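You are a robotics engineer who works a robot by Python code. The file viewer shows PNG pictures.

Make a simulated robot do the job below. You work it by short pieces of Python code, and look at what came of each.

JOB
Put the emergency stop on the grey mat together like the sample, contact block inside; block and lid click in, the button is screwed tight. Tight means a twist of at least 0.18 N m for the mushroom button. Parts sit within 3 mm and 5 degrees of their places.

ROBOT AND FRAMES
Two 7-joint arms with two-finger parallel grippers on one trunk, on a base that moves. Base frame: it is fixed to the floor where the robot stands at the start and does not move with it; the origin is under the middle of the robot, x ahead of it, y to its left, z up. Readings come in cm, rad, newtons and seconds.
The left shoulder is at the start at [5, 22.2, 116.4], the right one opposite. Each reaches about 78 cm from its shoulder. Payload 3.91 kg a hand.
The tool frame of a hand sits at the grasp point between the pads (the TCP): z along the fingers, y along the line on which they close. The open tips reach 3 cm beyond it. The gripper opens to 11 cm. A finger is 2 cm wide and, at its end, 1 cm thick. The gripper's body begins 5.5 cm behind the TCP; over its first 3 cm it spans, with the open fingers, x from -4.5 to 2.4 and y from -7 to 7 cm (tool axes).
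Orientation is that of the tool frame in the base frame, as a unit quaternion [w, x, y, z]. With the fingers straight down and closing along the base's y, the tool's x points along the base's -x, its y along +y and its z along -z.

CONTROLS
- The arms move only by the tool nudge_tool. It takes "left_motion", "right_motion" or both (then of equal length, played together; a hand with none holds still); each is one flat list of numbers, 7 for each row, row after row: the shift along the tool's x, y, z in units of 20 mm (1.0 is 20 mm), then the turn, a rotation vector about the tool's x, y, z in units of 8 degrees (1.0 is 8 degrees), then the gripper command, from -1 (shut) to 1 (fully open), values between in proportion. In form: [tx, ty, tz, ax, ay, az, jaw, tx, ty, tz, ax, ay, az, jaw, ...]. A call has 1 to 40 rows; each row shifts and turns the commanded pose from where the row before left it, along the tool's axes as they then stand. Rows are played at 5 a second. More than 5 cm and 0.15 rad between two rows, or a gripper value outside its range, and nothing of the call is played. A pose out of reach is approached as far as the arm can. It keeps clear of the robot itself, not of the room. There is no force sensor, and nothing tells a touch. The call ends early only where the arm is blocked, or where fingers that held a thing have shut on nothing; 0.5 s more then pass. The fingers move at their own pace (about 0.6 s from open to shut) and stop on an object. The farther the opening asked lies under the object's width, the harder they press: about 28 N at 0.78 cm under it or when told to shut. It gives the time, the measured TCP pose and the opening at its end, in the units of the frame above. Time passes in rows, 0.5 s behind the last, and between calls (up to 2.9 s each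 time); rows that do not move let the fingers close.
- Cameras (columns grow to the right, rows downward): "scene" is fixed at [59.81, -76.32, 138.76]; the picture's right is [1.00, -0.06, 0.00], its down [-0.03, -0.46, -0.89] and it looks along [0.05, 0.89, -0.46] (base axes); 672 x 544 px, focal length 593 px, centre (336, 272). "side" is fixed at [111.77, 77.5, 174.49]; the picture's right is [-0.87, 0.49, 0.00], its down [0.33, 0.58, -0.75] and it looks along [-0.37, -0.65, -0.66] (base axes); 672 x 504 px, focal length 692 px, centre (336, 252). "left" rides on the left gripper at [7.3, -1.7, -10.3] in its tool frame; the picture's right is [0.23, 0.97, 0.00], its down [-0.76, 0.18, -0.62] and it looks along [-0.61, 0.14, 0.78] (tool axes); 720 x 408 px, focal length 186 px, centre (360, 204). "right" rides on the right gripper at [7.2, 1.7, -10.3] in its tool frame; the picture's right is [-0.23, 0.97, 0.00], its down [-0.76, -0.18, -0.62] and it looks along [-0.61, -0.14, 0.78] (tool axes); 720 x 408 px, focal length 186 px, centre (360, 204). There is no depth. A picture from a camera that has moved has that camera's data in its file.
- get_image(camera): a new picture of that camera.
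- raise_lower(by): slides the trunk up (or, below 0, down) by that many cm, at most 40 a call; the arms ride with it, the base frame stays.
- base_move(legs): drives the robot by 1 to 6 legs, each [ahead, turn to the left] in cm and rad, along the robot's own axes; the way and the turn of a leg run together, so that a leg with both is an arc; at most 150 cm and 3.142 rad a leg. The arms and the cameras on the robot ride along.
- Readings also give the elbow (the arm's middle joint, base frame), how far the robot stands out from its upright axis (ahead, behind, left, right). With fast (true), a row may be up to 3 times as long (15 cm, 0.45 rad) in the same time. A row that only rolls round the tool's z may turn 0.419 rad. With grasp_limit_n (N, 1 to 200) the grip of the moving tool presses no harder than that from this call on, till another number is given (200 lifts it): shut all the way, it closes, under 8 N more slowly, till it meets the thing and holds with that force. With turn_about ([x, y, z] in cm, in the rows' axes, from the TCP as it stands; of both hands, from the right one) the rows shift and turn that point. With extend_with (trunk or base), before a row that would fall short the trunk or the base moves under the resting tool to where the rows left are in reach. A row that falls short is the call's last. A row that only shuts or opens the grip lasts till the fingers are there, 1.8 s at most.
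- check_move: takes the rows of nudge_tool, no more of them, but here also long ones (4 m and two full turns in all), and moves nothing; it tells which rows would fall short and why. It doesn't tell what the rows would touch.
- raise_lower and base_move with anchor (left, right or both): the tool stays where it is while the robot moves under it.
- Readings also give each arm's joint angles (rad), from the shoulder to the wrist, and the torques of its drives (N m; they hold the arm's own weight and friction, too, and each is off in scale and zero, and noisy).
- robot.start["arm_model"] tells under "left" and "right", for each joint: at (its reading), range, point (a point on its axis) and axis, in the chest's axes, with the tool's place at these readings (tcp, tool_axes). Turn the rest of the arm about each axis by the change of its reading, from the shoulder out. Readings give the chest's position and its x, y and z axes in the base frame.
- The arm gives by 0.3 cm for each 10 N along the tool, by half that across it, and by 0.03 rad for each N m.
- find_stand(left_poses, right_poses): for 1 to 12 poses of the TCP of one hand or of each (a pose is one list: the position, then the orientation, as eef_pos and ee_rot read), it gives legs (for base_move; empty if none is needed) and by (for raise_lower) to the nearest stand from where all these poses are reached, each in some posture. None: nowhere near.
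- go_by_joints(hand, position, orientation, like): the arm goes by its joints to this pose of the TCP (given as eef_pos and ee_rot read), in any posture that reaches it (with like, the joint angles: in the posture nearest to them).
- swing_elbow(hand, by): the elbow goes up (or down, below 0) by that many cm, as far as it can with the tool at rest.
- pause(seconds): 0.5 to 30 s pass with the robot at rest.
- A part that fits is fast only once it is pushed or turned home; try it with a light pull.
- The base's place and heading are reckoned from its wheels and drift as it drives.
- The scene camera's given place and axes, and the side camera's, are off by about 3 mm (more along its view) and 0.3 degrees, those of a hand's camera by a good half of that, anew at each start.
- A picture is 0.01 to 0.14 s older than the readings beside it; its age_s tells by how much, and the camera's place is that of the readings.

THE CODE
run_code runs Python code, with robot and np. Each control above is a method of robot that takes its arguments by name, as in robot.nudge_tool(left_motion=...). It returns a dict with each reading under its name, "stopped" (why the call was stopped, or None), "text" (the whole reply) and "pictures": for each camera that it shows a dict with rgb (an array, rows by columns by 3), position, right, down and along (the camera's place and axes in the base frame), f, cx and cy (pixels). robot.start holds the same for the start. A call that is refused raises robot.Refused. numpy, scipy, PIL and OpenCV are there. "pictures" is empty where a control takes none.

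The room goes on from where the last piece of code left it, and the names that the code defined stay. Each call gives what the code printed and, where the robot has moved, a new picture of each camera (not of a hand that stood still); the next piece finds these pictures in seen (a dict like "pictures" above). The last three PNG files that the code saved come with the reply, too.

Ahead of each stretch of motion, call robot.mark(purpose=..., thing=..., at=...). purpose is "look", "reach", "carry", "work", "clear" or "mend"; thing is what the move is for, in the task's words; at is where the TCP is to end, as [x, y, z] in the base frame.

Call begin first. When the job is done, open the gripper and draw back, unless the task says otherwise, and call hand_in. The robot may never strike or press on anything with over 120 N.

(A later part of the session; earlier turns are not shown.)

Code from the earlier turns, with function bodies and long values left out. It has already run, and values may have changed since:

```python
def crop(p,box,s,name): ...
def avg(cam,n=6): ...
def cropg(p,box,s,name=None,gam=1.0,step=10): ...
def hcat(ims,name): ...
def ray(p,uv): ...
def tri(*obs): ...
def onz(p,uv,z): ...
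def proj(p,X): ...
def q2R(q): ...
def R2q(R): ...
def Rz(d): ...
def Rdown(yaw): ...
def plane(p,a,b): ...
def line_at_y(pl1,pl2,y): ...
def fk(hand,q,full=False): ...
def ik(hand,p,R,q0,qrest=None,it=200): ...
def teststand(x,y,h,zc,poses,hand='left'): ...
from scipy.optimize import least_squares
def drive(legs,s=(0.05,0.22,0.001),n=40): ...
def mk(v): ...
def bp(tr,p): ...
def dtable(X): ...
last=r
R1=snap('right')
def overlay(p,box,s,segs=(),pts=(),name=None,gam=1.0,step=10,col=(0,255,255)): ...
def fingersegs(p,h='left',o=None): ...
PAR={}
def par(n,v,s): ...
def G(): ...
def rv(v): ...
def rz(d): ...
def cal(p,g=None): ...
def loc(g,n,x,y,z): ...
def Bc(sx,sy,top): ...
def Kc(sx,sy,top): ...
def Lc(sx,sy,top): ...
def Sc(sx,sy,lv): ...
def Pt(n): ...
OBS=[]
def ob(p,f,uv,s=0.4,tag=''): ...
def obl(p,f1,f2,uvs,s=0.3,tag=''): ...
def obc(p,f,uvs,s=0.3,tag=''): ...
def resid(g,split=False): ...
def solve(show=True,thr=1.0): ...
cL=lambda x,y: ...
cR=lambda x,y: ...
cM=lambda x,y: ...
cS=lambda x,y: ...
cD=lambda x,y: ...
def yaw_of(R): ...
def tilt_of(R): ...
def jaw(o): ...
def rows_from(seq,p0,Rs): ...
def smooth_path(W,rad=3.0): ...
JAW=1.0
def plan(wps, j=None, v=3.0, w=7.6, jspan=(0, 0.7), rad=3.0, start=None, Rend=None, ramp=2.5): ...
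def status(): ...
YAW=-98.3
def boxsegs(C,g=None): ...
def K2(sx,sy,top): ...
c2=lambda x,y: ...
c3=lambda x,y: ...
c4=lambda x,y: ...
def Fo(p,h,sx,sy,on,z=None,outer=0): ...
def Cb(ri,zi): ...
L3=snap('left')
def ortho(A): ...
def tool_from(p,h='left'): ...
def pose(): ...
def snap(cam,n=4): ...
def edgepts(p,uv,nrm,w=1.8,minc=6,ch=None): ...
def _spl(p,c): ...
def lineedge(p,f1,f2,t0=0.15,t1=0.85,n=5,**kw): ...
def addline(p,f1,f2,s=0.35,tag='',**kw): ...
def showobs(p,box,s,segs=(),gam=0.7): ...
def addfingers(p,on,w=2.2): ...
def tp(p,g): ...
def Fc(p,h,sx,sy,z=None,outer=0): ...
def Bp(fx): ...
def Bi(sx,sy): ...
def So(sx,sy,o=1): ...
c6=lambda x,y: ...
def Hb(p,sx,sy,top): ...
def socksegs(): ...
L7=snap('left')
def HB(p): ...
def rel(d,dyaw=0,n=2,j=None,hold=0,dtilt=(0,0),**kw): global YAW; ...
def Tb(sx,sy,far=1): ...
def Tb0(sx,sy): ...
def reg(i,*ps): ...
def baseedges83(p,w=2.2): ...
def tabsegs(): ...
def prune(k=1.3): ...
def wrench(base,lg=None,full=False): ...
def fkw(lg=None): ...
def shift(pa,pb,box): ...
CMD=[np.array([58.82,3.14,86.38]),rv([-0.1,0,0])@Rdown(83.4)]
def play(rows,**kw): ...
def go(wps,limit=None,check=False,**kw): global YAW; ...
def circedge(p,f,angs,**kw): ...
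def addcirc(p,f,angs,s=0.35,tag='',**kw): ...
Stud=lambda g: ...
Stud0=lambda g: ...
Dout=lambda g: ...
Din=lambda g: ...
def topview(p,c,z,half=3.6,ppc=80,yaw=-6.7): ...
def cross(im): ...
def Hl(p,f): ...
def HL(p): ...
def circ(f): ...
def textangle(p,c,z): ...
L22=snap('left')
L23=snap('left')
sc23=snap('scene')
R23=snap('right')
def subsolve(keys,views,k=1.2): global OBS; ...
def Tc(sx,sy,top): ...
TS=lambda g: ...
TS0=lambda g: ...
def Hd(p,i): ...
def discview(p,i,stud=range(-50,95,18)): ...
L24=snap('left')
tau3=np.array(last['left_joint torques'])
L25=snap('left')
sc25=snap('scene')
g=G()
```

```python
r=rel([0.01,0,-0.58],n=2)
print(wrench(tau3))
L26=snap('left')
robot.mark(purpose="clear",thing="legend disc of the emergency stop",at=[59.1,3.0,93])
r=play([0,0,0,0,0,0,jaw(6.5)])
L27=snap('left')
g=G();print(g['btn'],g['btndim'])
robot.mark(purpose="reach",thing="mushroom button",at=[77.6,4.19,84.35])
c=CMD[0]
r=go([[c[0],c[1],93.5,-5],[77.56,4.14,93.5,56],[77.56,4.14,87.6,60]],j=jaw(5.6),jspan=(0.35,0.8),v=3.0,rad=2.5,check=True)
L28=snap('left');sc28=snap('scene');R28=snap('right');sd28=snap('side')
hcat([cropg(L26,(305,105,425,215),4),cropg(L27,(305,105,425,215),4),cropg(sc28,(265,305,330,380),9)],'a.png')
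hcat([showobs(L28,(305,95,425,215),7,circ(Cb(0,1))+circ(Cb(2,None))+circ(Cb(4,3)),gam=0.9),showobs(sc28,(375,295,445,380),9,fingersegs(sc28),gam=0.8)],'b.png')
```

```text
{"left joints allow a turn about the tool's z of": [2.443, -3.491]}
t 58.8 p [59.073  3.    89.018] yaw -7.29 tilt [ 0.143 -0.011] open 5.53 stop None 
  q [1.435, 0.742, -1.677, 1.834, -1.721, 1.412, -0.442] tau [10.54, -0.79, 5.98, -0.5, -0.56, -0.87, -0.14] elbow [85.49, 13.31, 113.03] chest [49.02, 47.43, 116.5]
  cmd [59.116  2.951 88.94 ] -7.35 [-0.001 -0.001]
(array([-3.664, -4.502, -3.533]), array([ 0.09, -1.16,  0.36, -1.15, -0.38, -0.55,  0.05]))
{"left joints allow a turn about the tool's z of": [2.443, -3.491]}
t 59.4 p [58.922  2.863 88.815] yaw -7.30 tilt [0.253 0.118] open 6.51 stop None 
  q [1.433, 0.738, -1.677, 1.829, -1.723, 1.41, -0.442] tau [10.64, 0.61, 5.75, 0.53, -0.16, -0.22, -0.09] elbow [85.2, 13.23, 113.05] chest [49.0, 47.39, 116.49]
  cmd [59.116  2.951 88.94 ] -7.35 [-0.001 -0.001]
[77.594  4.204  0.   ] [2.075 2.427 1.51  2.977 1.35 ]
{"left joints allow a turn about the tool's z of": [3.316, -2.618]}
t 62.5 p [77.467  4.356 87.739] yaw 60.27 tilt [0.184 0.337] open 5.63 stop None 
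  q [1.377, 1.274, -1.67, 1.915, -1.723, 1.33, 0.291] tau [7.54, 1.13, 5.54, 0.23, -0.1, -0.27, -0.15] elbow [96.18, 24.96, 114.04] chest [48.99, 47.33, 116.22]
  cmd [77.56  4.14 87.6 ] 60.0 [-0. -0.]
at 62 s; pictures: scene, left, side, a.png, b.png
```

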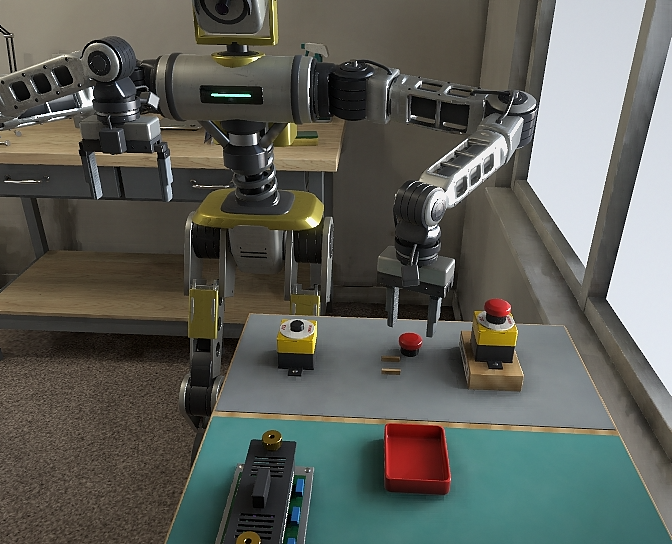

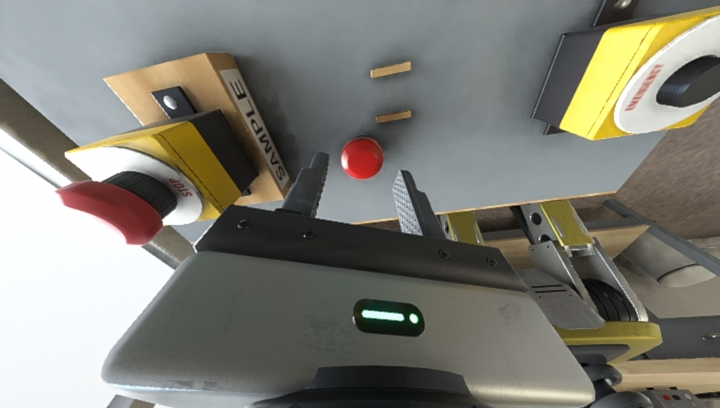

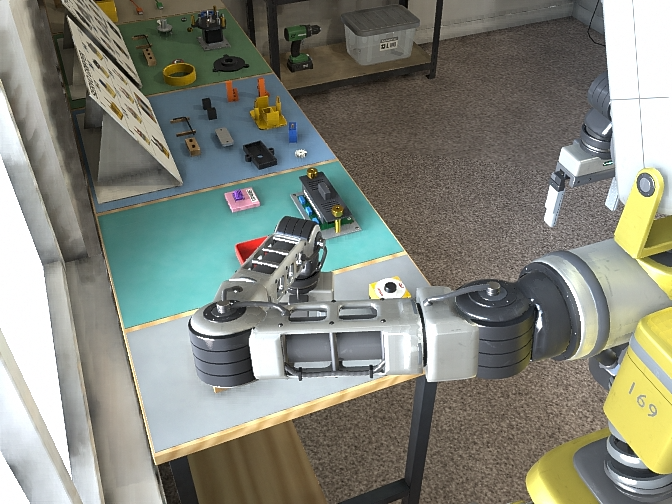

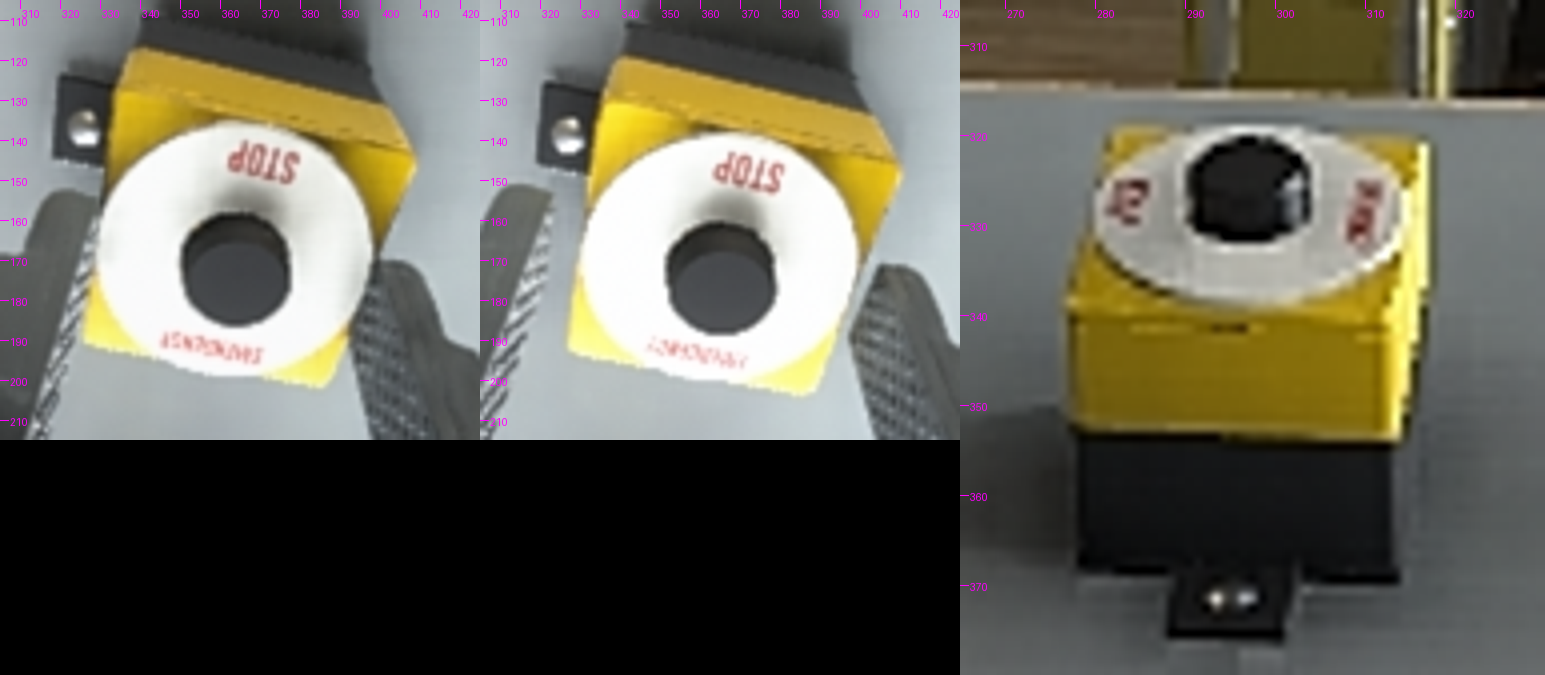

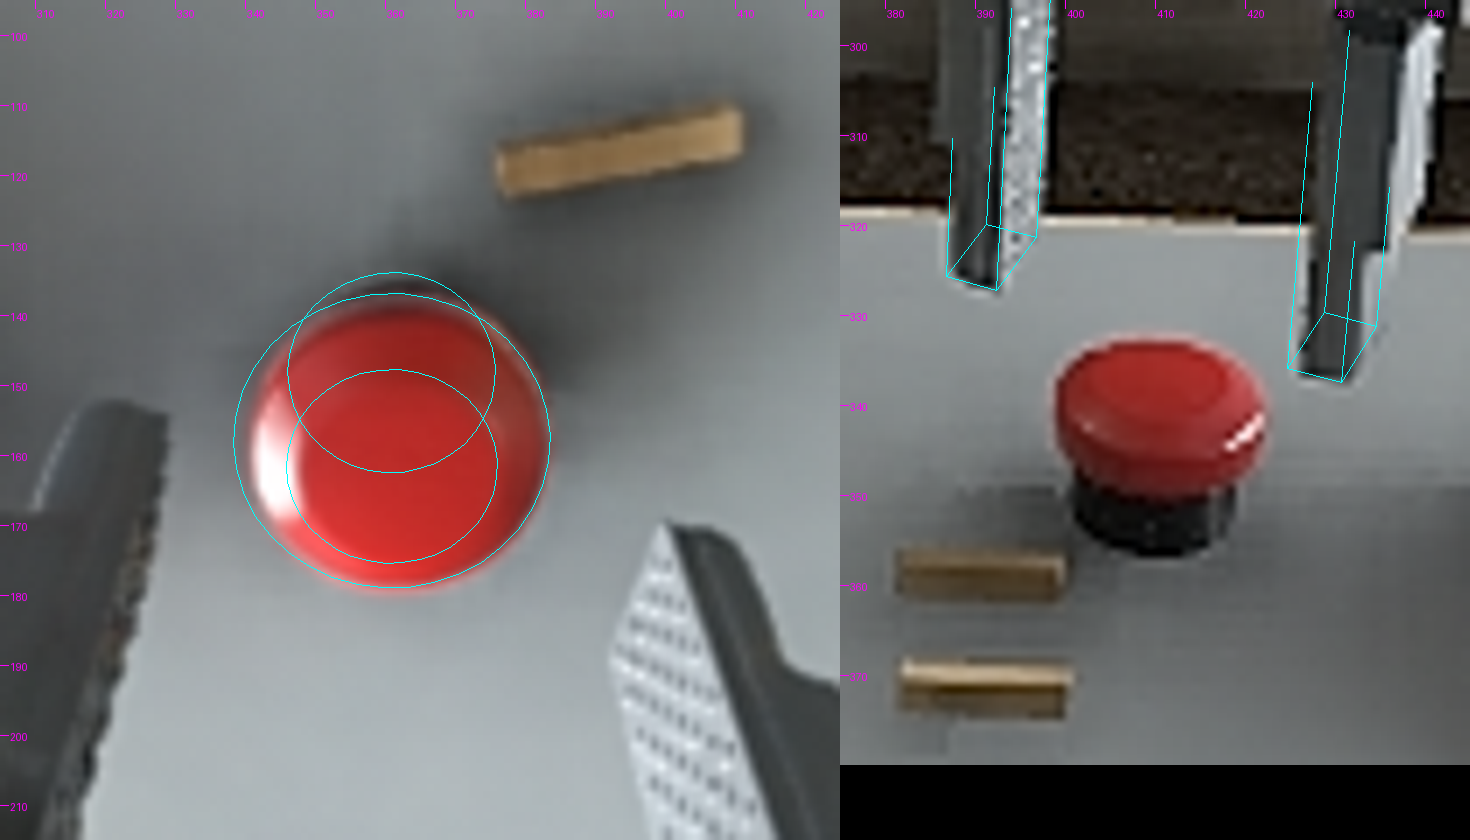

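```python
g=G()
def rings(c,prof,R=np.eye(3)):
    a=np.radians(np.arange(0,361,10));return [np.array(c)+(np.c_[r*np.cos(a),r*np.sin(a),0*a+z])@R.T for r,z in prof]
prof=[(1.5,0),(1.5,1.7),(2.0,1.9),(2.0,2.55),(1.35,3.0)]
cs=np.array([g['smp'][0],g['smp'][1],g['mat'][0]+g['smpdim'][2]+0.2])
hcat([cropg(L28,(45,140,215,255),5,gam=0.7),overlay(cal(L28),(45,140,215,255),5,rings(cs,prof),gam=0.7)],'a.png')
cb=np.array([g['btn'][0],g['btn'][1],g['mat'][0]])
hcat([overlay(cal(L7),(105,112,200,182),6,rings(cb,prof),gam=0.7),overlay(cal(L3),(285,120,345,185),7,rings(cb,prof),gam=0.7),overlay(cal(R1),(630,58,700,104),8,rings(cb,prof),gam=0.7)],'b.png')
hcat([cross(topview(p,g['base'],g['mat'][0]+5.95,ppc=70)) for p in (L27,L28,sc28)],'c.png')
```

```text
at 62 s; pictures: a.png, b.png, c.png
```

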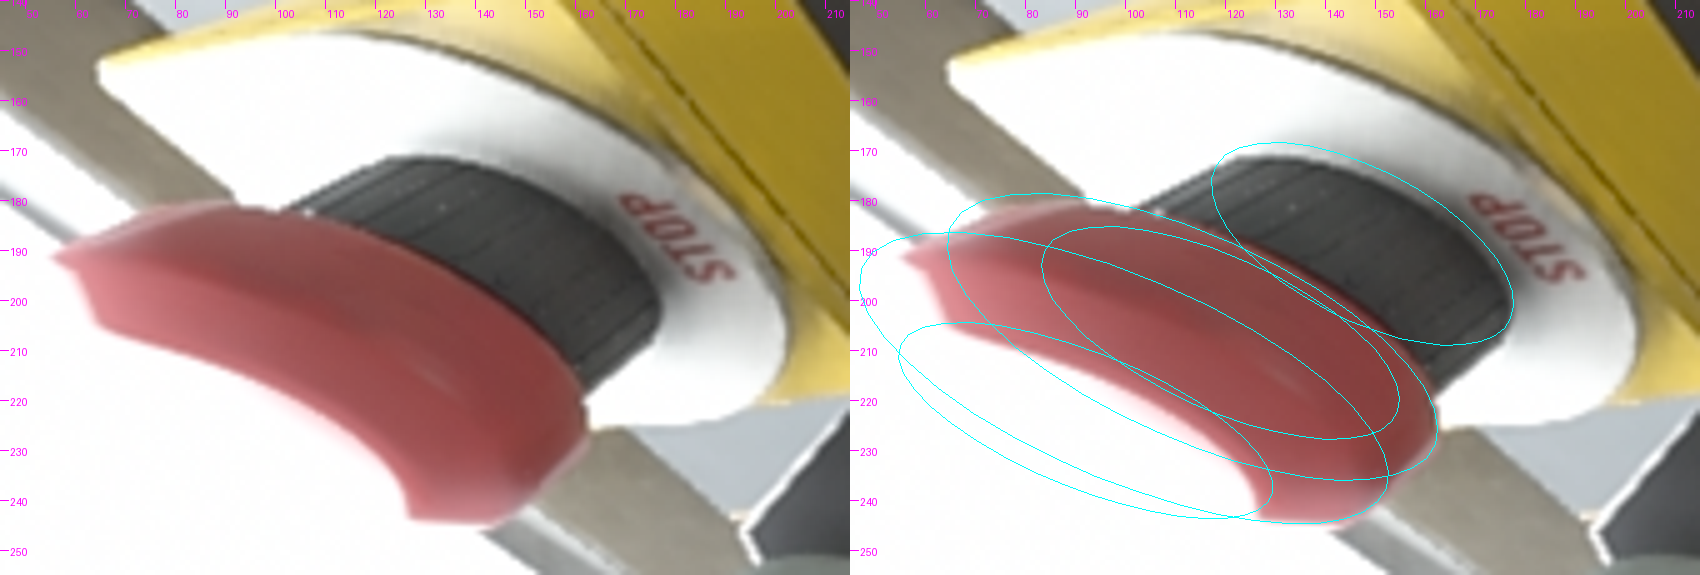

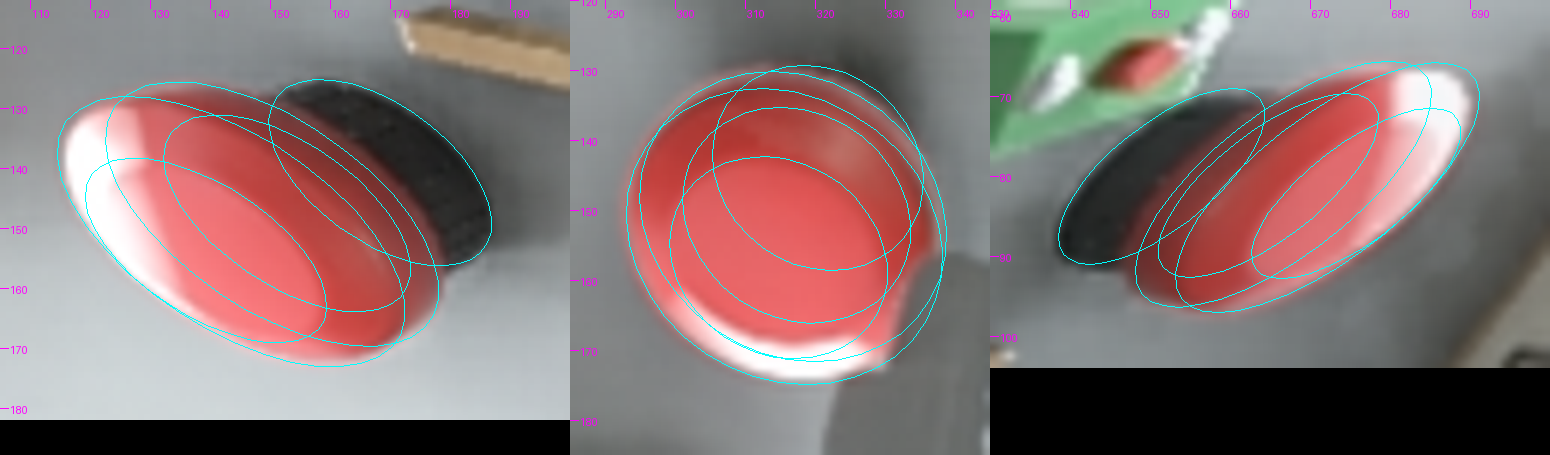

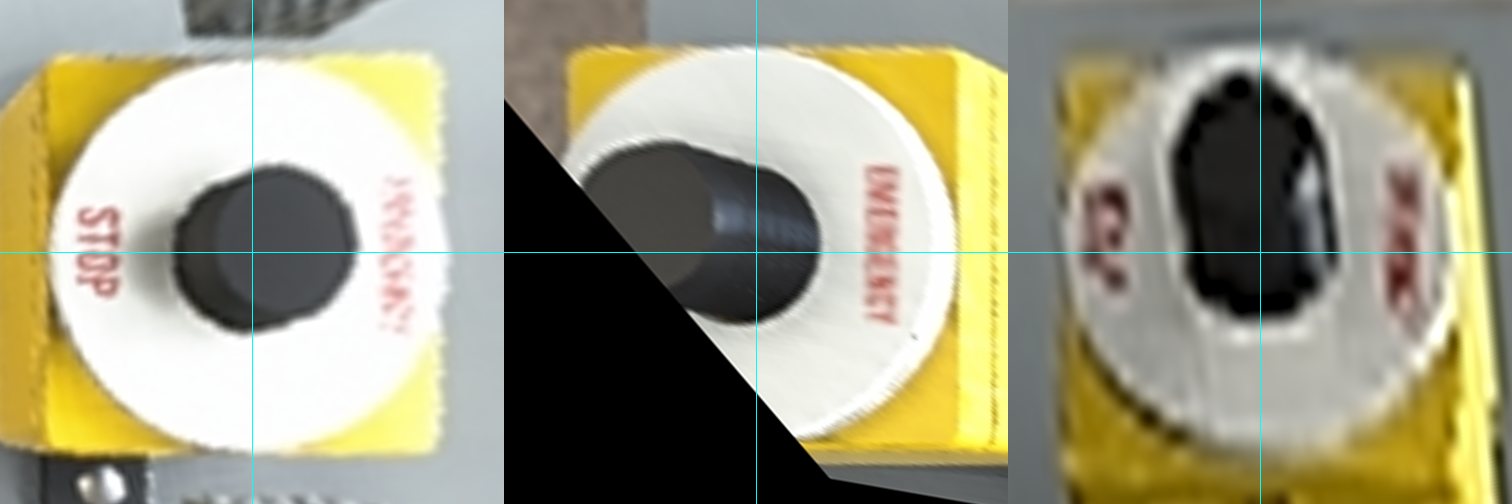

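```python
par('cap',[2.0,1.85,2.5],np.array([.05,.1,.08]))
def capview(p,cf,w=2.5,skip=None):
    # cf(g): centre of the button's foot
    g=G();c=cf(g);d=cal(p)['position']-c;a0=np.degrees(np.arctan2(d[1],d[0]))
    lo=lambda g:(cf(g)+[0,0,g['cap'][1]],g['cap'][0]);hi=lambda g:(cf(g)+[0,0,g['cap'][2]],g['cap'][0])
    A=[a for a in range(-45,46,12)];B=[a for a in range(85,276,12) if not (skip and skip(a))]
    addcirc(p,lo,[a0+a for a in A],w=w,minc=15);addcirc(p,hi,[a0+a for a in B],w=w,minc=15)
par('b28',[77.55,4.3],0.3)
cf28=lambda g:np.r_[g['b28'],g['mat'][0]]
capview(L28,cf28)
subsolve(['b28','cap'],[L28])
g=G();d=cf28(g)-L28['left_p'];print('button - tool',d)
c=CMD[0];e=L28['left_p']-c;print('err',e)
tx=0.5*(c[0]+d[0])+0.5*(77.58-0.03);ty=0.5*(c[1]+d[1])+0.5*(4.22-0.08);print(tx,ty)
r=go([[tx,ty,84.25,60]],v=1.1,ramp=2)
L29=snap('left');sc29=snap('scene')
par('b29',[77.58,4.25],0.3);cf29=lambda g:np.r_[g['b29'],g['mat'][0]]
capview(L29,cf29);subsolve(['b28','b29','cap'],[L28,L29])
g=G();print('button in tool',L29['left_R'].T@(cf29(g)-L29['left_p']))
prof=[(1.5,0),(g['cap'][0],g['cap'][1]),(g['cap'][0],g['cap'][2]),(1.35,3.0)]
hcat([showobs(L29,(305,110,425,220),7,rings(cf29(g),prof),gam=0.8),showobs(sc29,(375,305,445,385),9,gam=0.8)],'a.png')
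```

```text
pruned 3
b28 [77.502  4.28 ] +- [0.014 0.031]
cap [1.939 1.78  2.527] +- [0.017 0.085 0.069]
cost 10.2 21
button - tool [ 0.035 -0.075 -7.551]
err [-0.093  0.216  0.139]
77.57250588615088 4.102288273372391
{"left joints allow a turn about the tool's z of": [3.316, -2.618]}
t 63.9 p [77.643  4.141 84.311] yaw 60.32 tilt [0.197 0.189] open 5.63 stop None 
  q [1.335, 1.236, -1.735, 1.864, -1.765, 1.23, 0.295] tau [8.07, 0.91, 5.06, 0.47, 0.0, -0.23, -0.12] elbow [95.65, 23.93, 113.33] chest [48.98, 47.41, 116.46]
  cmd [77.573  4.102 84.25 ] 60.0 [-0. -0.]
pruned 1
b28 [77.504  4.285] +- [0.013 0.029]
b29 [77.656  4.188] +- [0.014 0.037]
cap [1.925 1.722 2.546] +- [0.014 0.074 0.061]
cost 17.4 44
button in tool [-0.029  0.017  4.123]
at 64 s; pictures: scene, left, side, a.png
```

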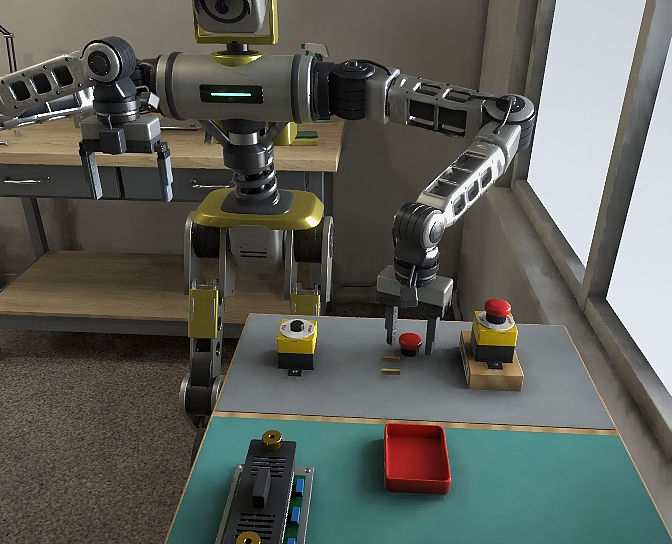

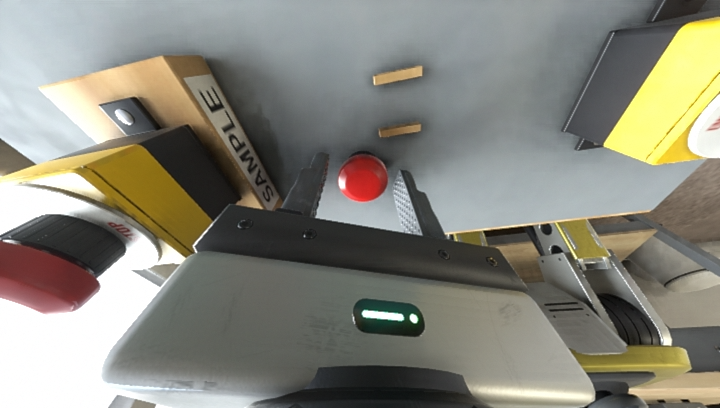

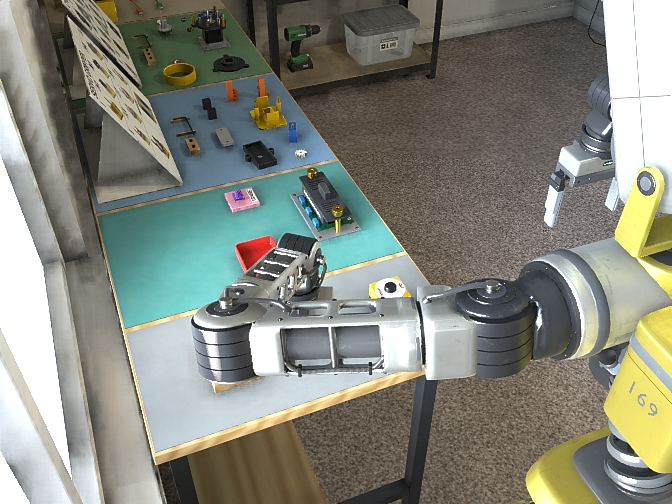

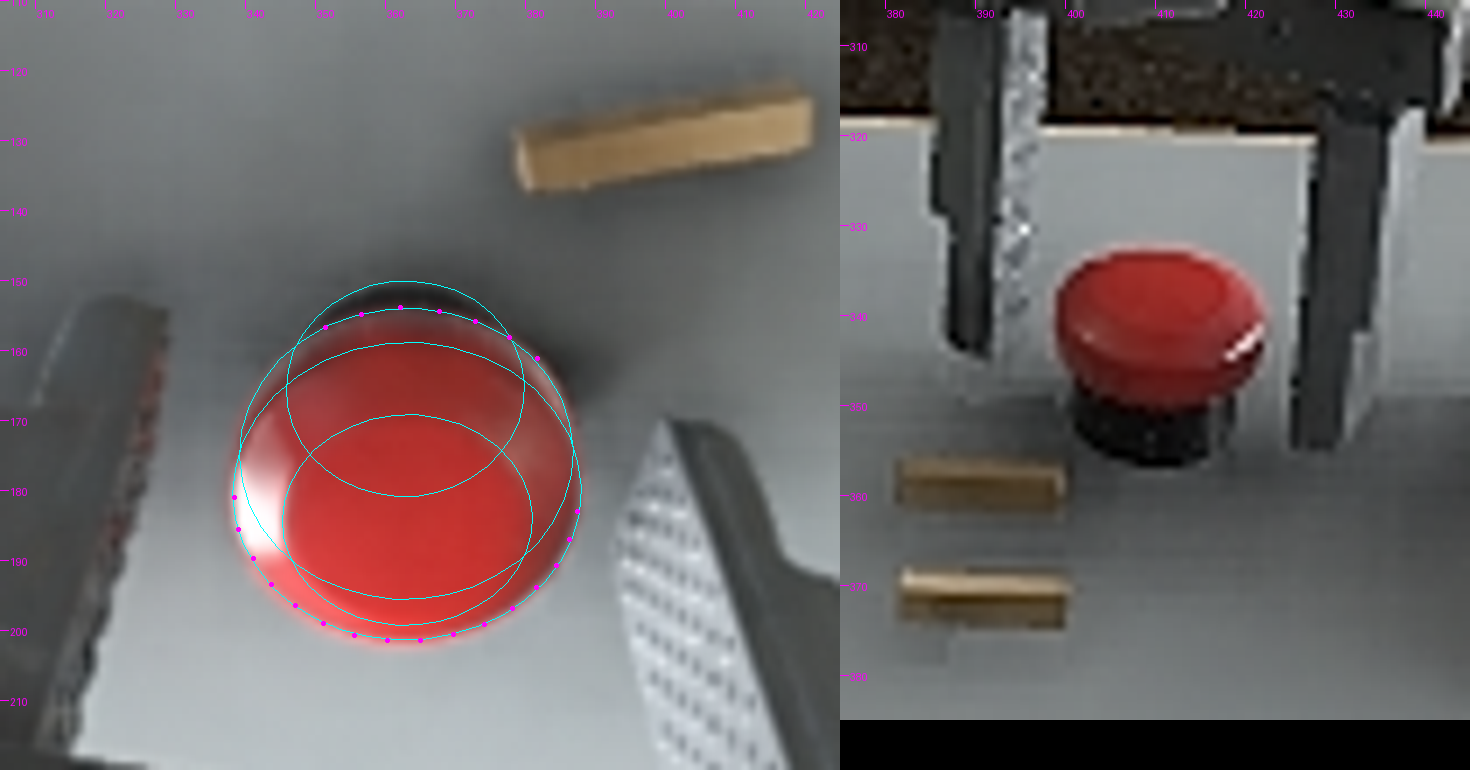

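```python
r=play([0,0,0,0,0,0,-1],grasp_limit_n=13)
L30=snap('left')
assert 3.4<last['left_opening']<4.2
robot.mark(purpose="carry",thing="mushroom button",at=[58.83,3.06,90.6])
c=CMD[0]
r=go([[c[0],c[1],94.5,85],[58.87,3.0,94.8,168],[58.87,3.0,91.65,173.2]],v=3.0,w=8.0,rad=3,check=True)
L31=snap('left');sc31=snap('scene');R31=snap('right')
print('slip',shift(L29,L30,(342,150,385,204)))
hcat([showobs(L31,(305,95,425,215),7,boxsegs(Tc)+circ(TS),gam=0.8),showobs(sc31,(265,290,330,380),9,boxsegs(Tc),gam=0.8)],'a.png')
showobs(R31,(485,85,625,185),8,gam=0.8).save('b.png')
```

```text
{"left joints allow a turn about the tool's z of": [3.316, -2.618]}
t 65.3 p [77.62   4.143 84.31 ] yaw 60.33 tilt [0.131 0.201] open 3.79 stop None 
  q [1.335, 1.236, -1.735, 1.864, -1.763, 1.23, 0.295] tau [7.64, 1.4, 5.19, 0.38, -0.2, -0.21, -0.14] elbow [95.65, 23.93, 113.33] chest [48.98, 47.42, 116.46]
  cmd [77.573  4.102 84.25 ] 60.0 [-0. -0.]
{"left joints allow a turn about the tool's z of": [5.585, -0.175]}
t 69.2 p [58.823  3.046 91.567] yaw 173.10 tilt [ 0.024 -0.003] open 3.79 stop None 
  q [1.438, 0.752, -1.595, 1.859, -1.698, 1.489, 2.71] tau [10.71, 0.21, 5.75, 0.38, -0.11, -0.17, -0.09] elbow [85.55, 13.85, 113.23] chest [48.95, 47.35, 116.42]
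  cmd [58.87  3.   91.65] 173.2 [-0. -0.]
slip (array([-0.684,  0.879]), 0.905)
at 69 s; pictures: scene, left, side, a.png, b.png
```

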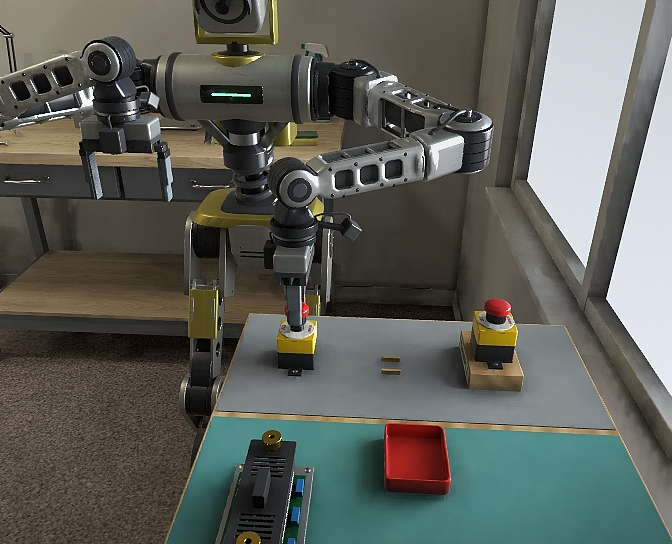

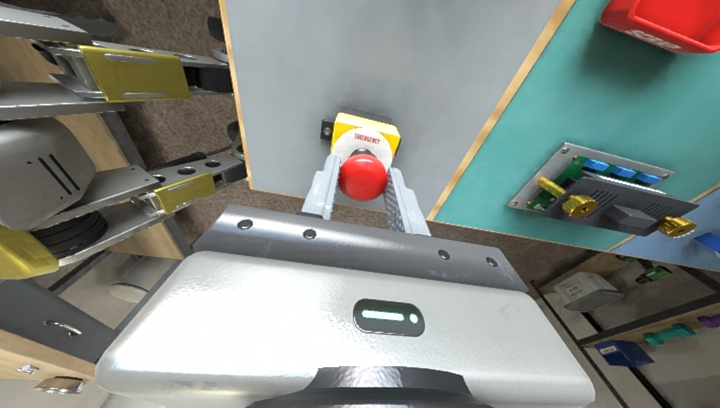

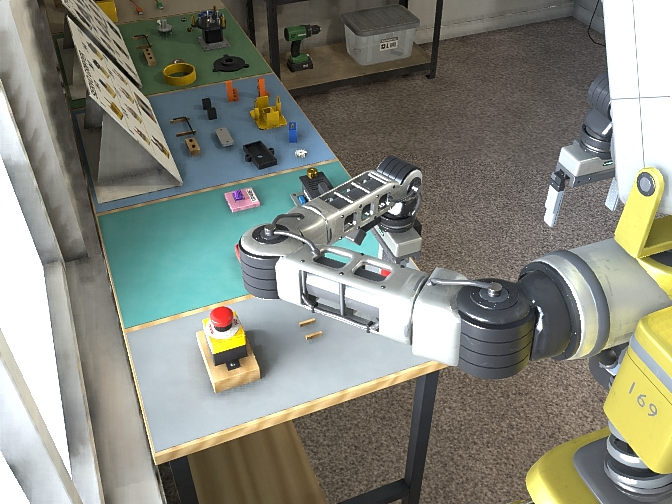

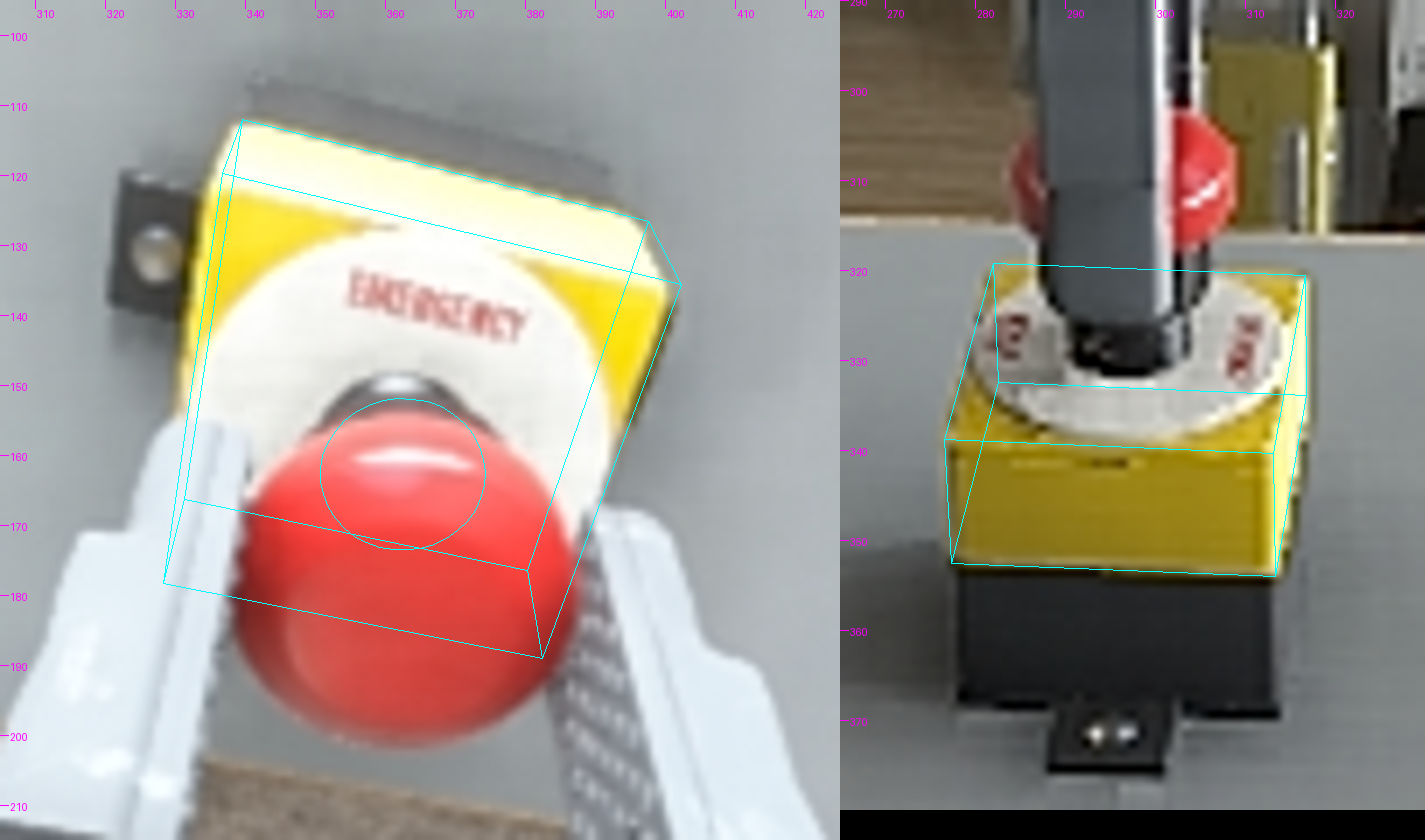

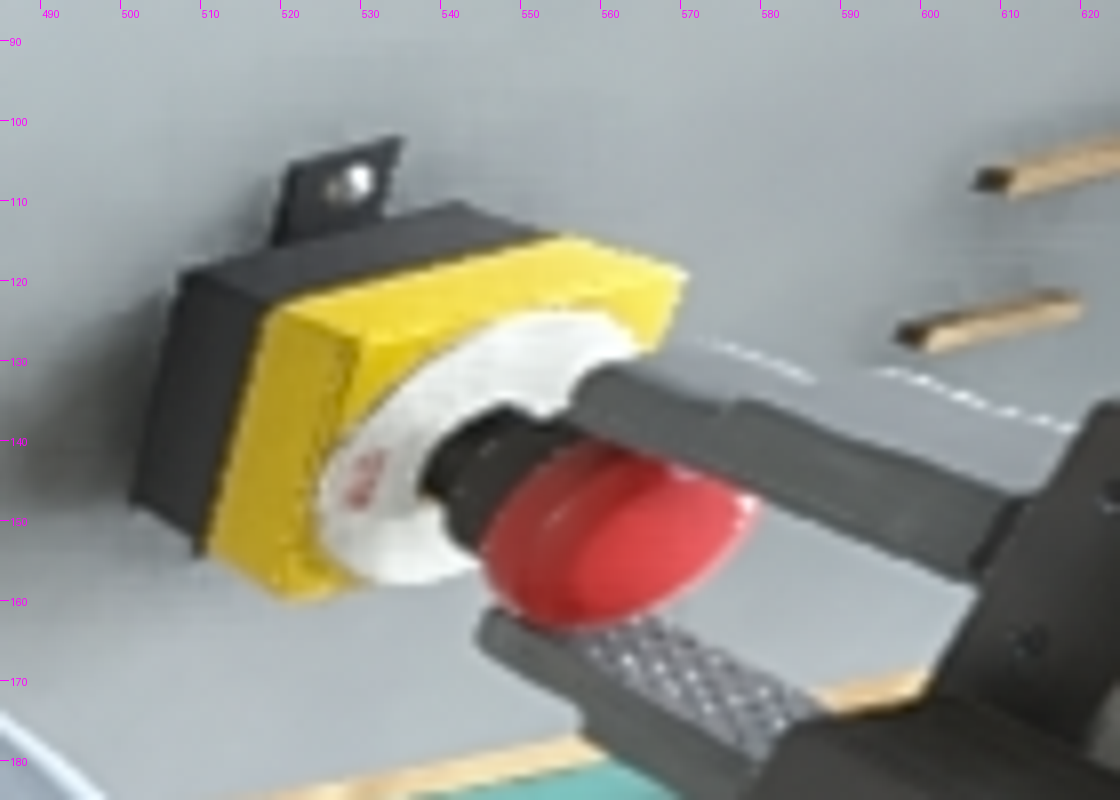

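```python
par('hk',[-0.03,0.0,4.12],np.array([.1,.05,.04]))
def Hk(p):
    def f(g):
        t,R=tp(p,g);return t+R@g['hk']
    return f
TD=lambda g:(Tc(0,0,1)(g)+[0,0,g['discdim'][2]],g['discdim'][0]);TDi=lambda g:(Tc(0,0,1)(g)+[0,0,g['discdim'][2]],1.09)
def btnview(p,i):
    reg(i,p)
    addline(p,Tc(1,1,1),Tc(-1,1,1),t0=0.1,t1=0.5,n=4,minc=15);addline(p,Tc(1,-1,1),Tc(-1,-1,1),t0=0.08,t1=0.3,n=4,minc=15)
    addline(p,Tc(1,-1,0),Tc(1,1,0),n=5,minc=15,s=0.6)
    addcirc(p,TD,[-65,-55,-45,-35,20,30,40,50],minc=15);addcirc(p,TDi,range(-40,40,15),minc=15,s=0.6)
    capview(p,Hk(p),w=1.8)
btnview(L31,'L31');subsolve(['hk','n_L31'],[L31])
g=G();print('foot - stud',Hk(L31)(g)-TS(g)[0])
hcat([showobs(L31,(305,95,425,215),7,boxsegs(Tc)+circ(TD)+rings(Hk(L31)(g),prof),gam=0.8),showobs(sc31,(265,290,330,380),9,circ(TS)+circ(TDi)+rings(Hk(L31)(g),prof),gam=0.8)],'a.png')
```

```text
pruned 3
hk [-0.047 -0.016  4.115] +- [0.02  0.012 0.029]
n_L31 [-0.023 -0.092 -0.085 -0.039  0.001 -0.001] +- [0.024 0.022 0.043 0.066 0.066 0.069]
cost 37.0 48
foot - stud [-0.077 -0.098  0.467]
at 69 s; pictures: a.png
```

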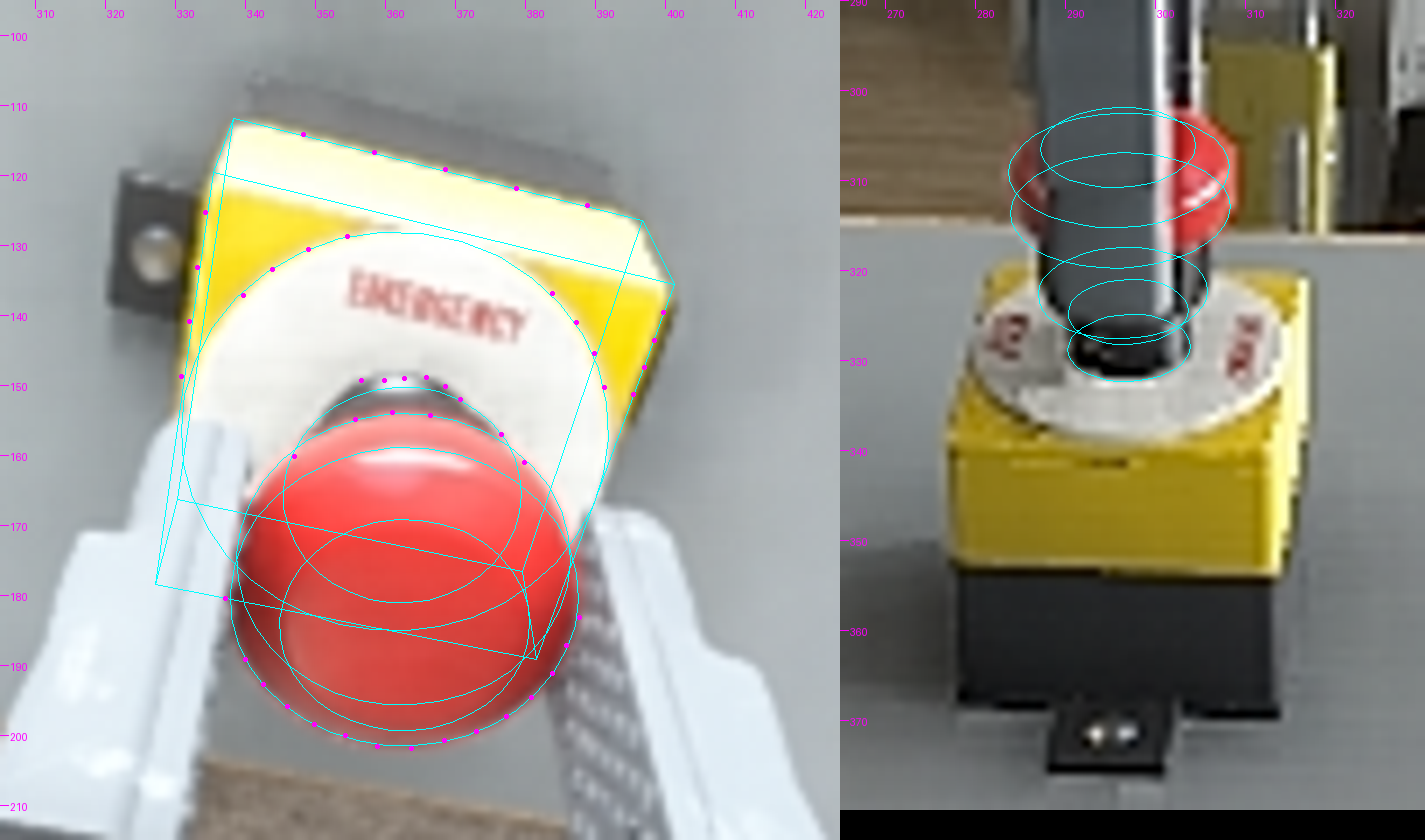

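```python
tau4=np.array(last['left_joint torques'])
c=CMD[0]
r=go([[c[0]+0.05,c[1]+0.09,c[2]-0.3,173.2],[c[0]+0.05,c[1]+0.09,c[2]-0.95,173.2]],v=0.3,rad=0.1,ramp=1.0)
print(wrench(tau4))
L32=snap('left');sc32=snap('scene');btnview(L32,'L32');subsolve(['n_L32'],[L32])
g=G();print('foot - stud',Hk(L32)(g)-TS(g)[0],'cap in scene',shift(sc31,sc32,(300,298,313,316)),'hand',shift(sc31,sc32,(276,250,310,285)))
hcat([showobs(L32,(305,95,425,215),7,gam=0.8),showobs(sc32,(265,290,330,380),9,gam=0.8)],'a.png')
```

```text
{"left joints allow a turn about the tool's z of": [5.585, -0.175]}
t 70.3 p [58.836  3.012 90.778] yaw 173.07 tilt [ 0.098 -0.05 ] open 3.79 stop None 
  q [1.447, 0.752, -1.634, 1.857, -1.702, 1.456, 2.714] tau [10.44, -0.76, 5.05, 0.3, 0.06, -0.24, -0.09] elbow [85.52, 13.56, 113.45] chest [48.92, 47.35, 116.41]
  cmd [58.92  3.09 90.7 ] 173.2 [-0. -0.]
(array([-1.742, -0.246, -2.035]), array([-0.27, -0.97, -0.7 , -0.08,  0.17, -0.07,  0.  ]))
pruned 7
n_L32 [-0.028  0.01  -0.081  0.    -0.013 -0.021] +- [0.024 0.021 0.042 0.065 0.064 0.069]
cost 43.4 44
foot - stud [-0.061 -0.022 -0.32 ] cap in scene (array([0.246, 0.84 ]), 0.858) hand (array([0.256, 4.709]), 0.985)
at 70 s; pictures: scene, left, side, a.png
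```

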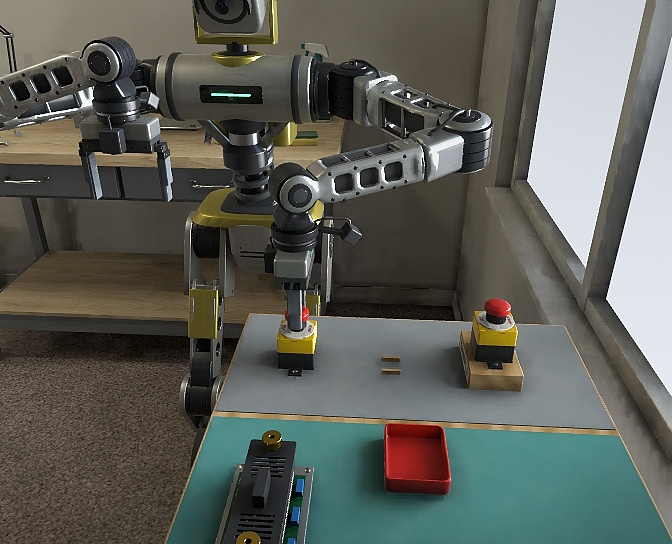

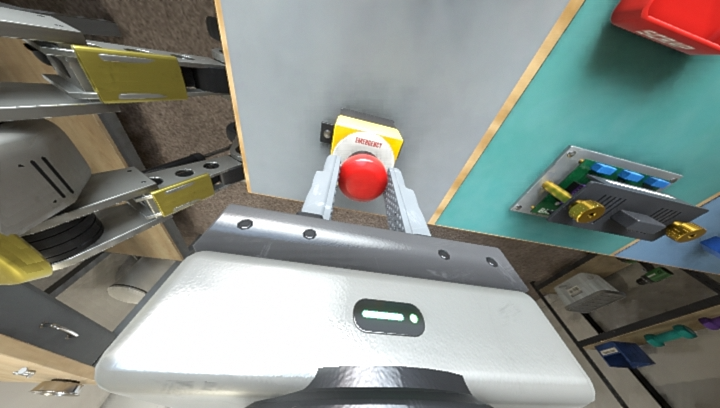

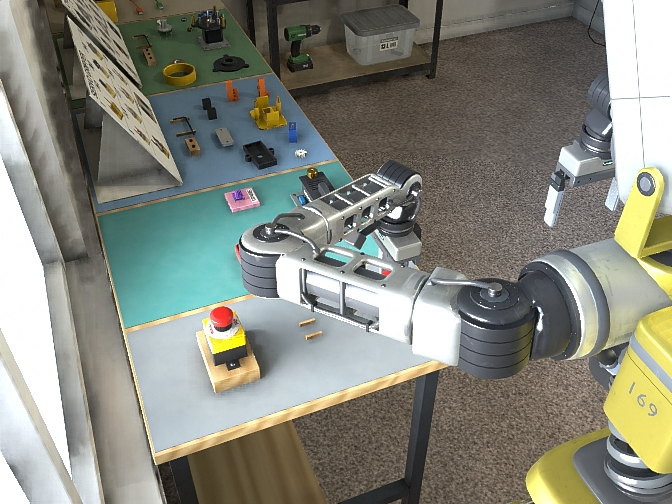

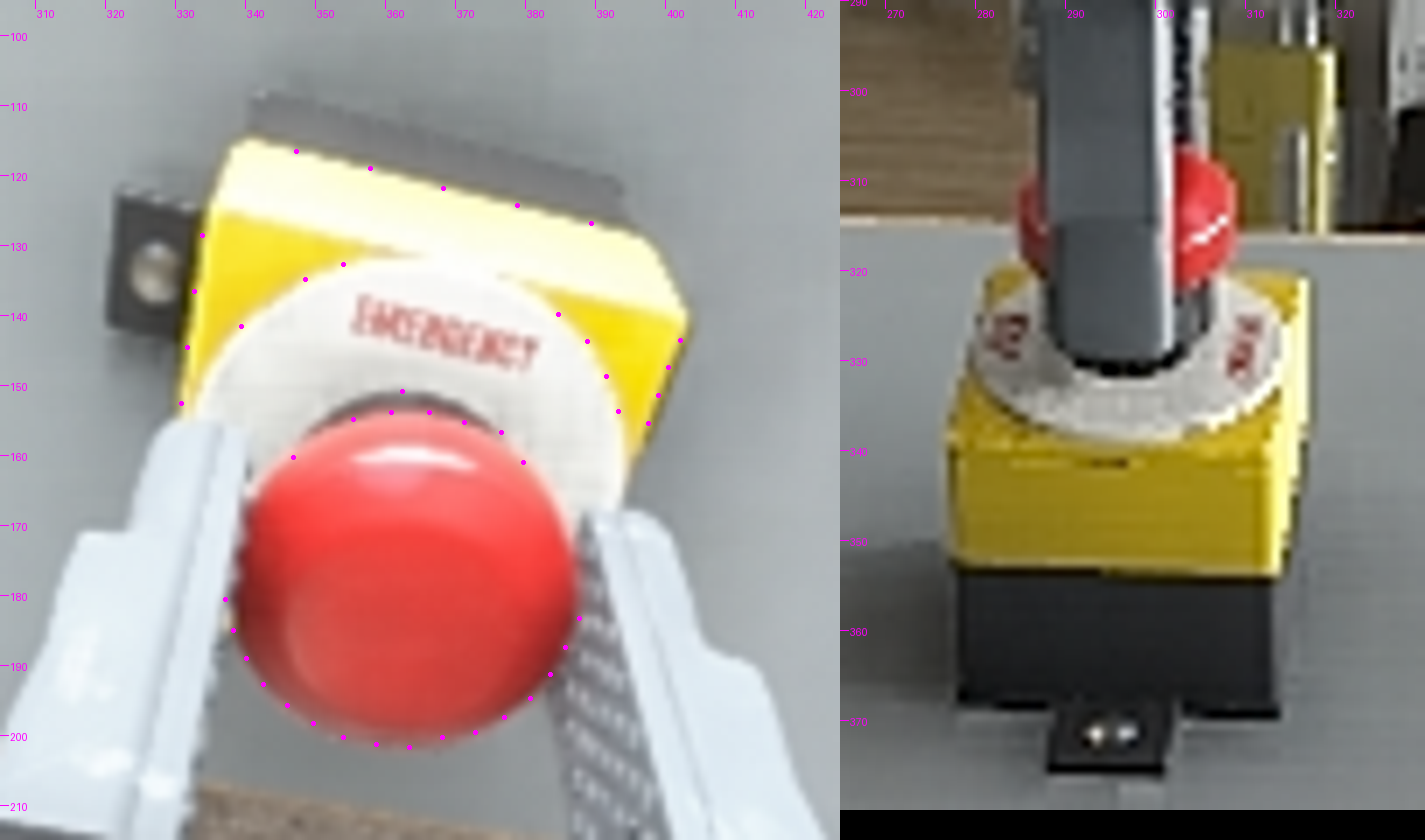

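```python
def screw(deg,dz=0.0,step=14,dxy=(0,0),**kw):
    global YAW
    s=np.sign(deg);first=s*min(6,abs(deg));d=CMD[1].T@np.array([dxy[0],dxy[1],-dz])/2
    rows=[d[0],d[1],d[2],0,0,first/8,JAW];rest=deg-first
    if abs(rest)>1e-6:
        n=int(np.ceil(abs(rest)/step+0.5));w=np.ones(n);w[-1]=0.5;w=w/w.sum()*rest
        for a in w: rows+=[0,0,0,0,0,a/8,JAW]
    YAW-=deg;return play(rows,**kw)
robot.mark(purpose="work",thing="mushroom button: screw it tight",at=[58.83,3.06,90.25])
r=screw(180,0.2,dxy=(-0.02,0))
print(wrench(tau4),fkw(),last['left_eef_pos'])
L33=snap('left');sc33=snap('scene');R33=snap('right')
hcat([showobs(L33,(305,95,425,215),6,boxsegs(Tc),gam=0.8),showobs(sc32,(270,295,325,360),9,gam=0.8),showobs(sc33,(270,295,325,360),9,gam=0.8)],'a.png')
```

```text
{"left joints allow a turn about the tool's z of": [2.443, -3.316]}
t 73.5 p [58.822  3.096 90.657] yaw -6.78 tilt [-0.156 -0.178] open 3.79 stop None 
  q [1.518, 0.744, -1.724, 1.857, -1.665, 1.398, -0.419] tau [9.52, 0.81, 4.59, -0.48, -0.24, 0.24, -0.19] elbow [85.11, 13.31, 115.05] chest [48.91, 47.36, 116.37]
  cmd [58.9   3.09 90.5 ] -6.8 [-0. -0.]
(array([ 1.487, -1.284, -3.795]), array([-1.19,  0.6 , -1.16, -0.86, -0.13,  0.41, -0.1 ])) [58.762  3.152 90.799] [58.76, 3.15, 90.71]
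at 73 s; pictures: scene, left, side, a.png
```

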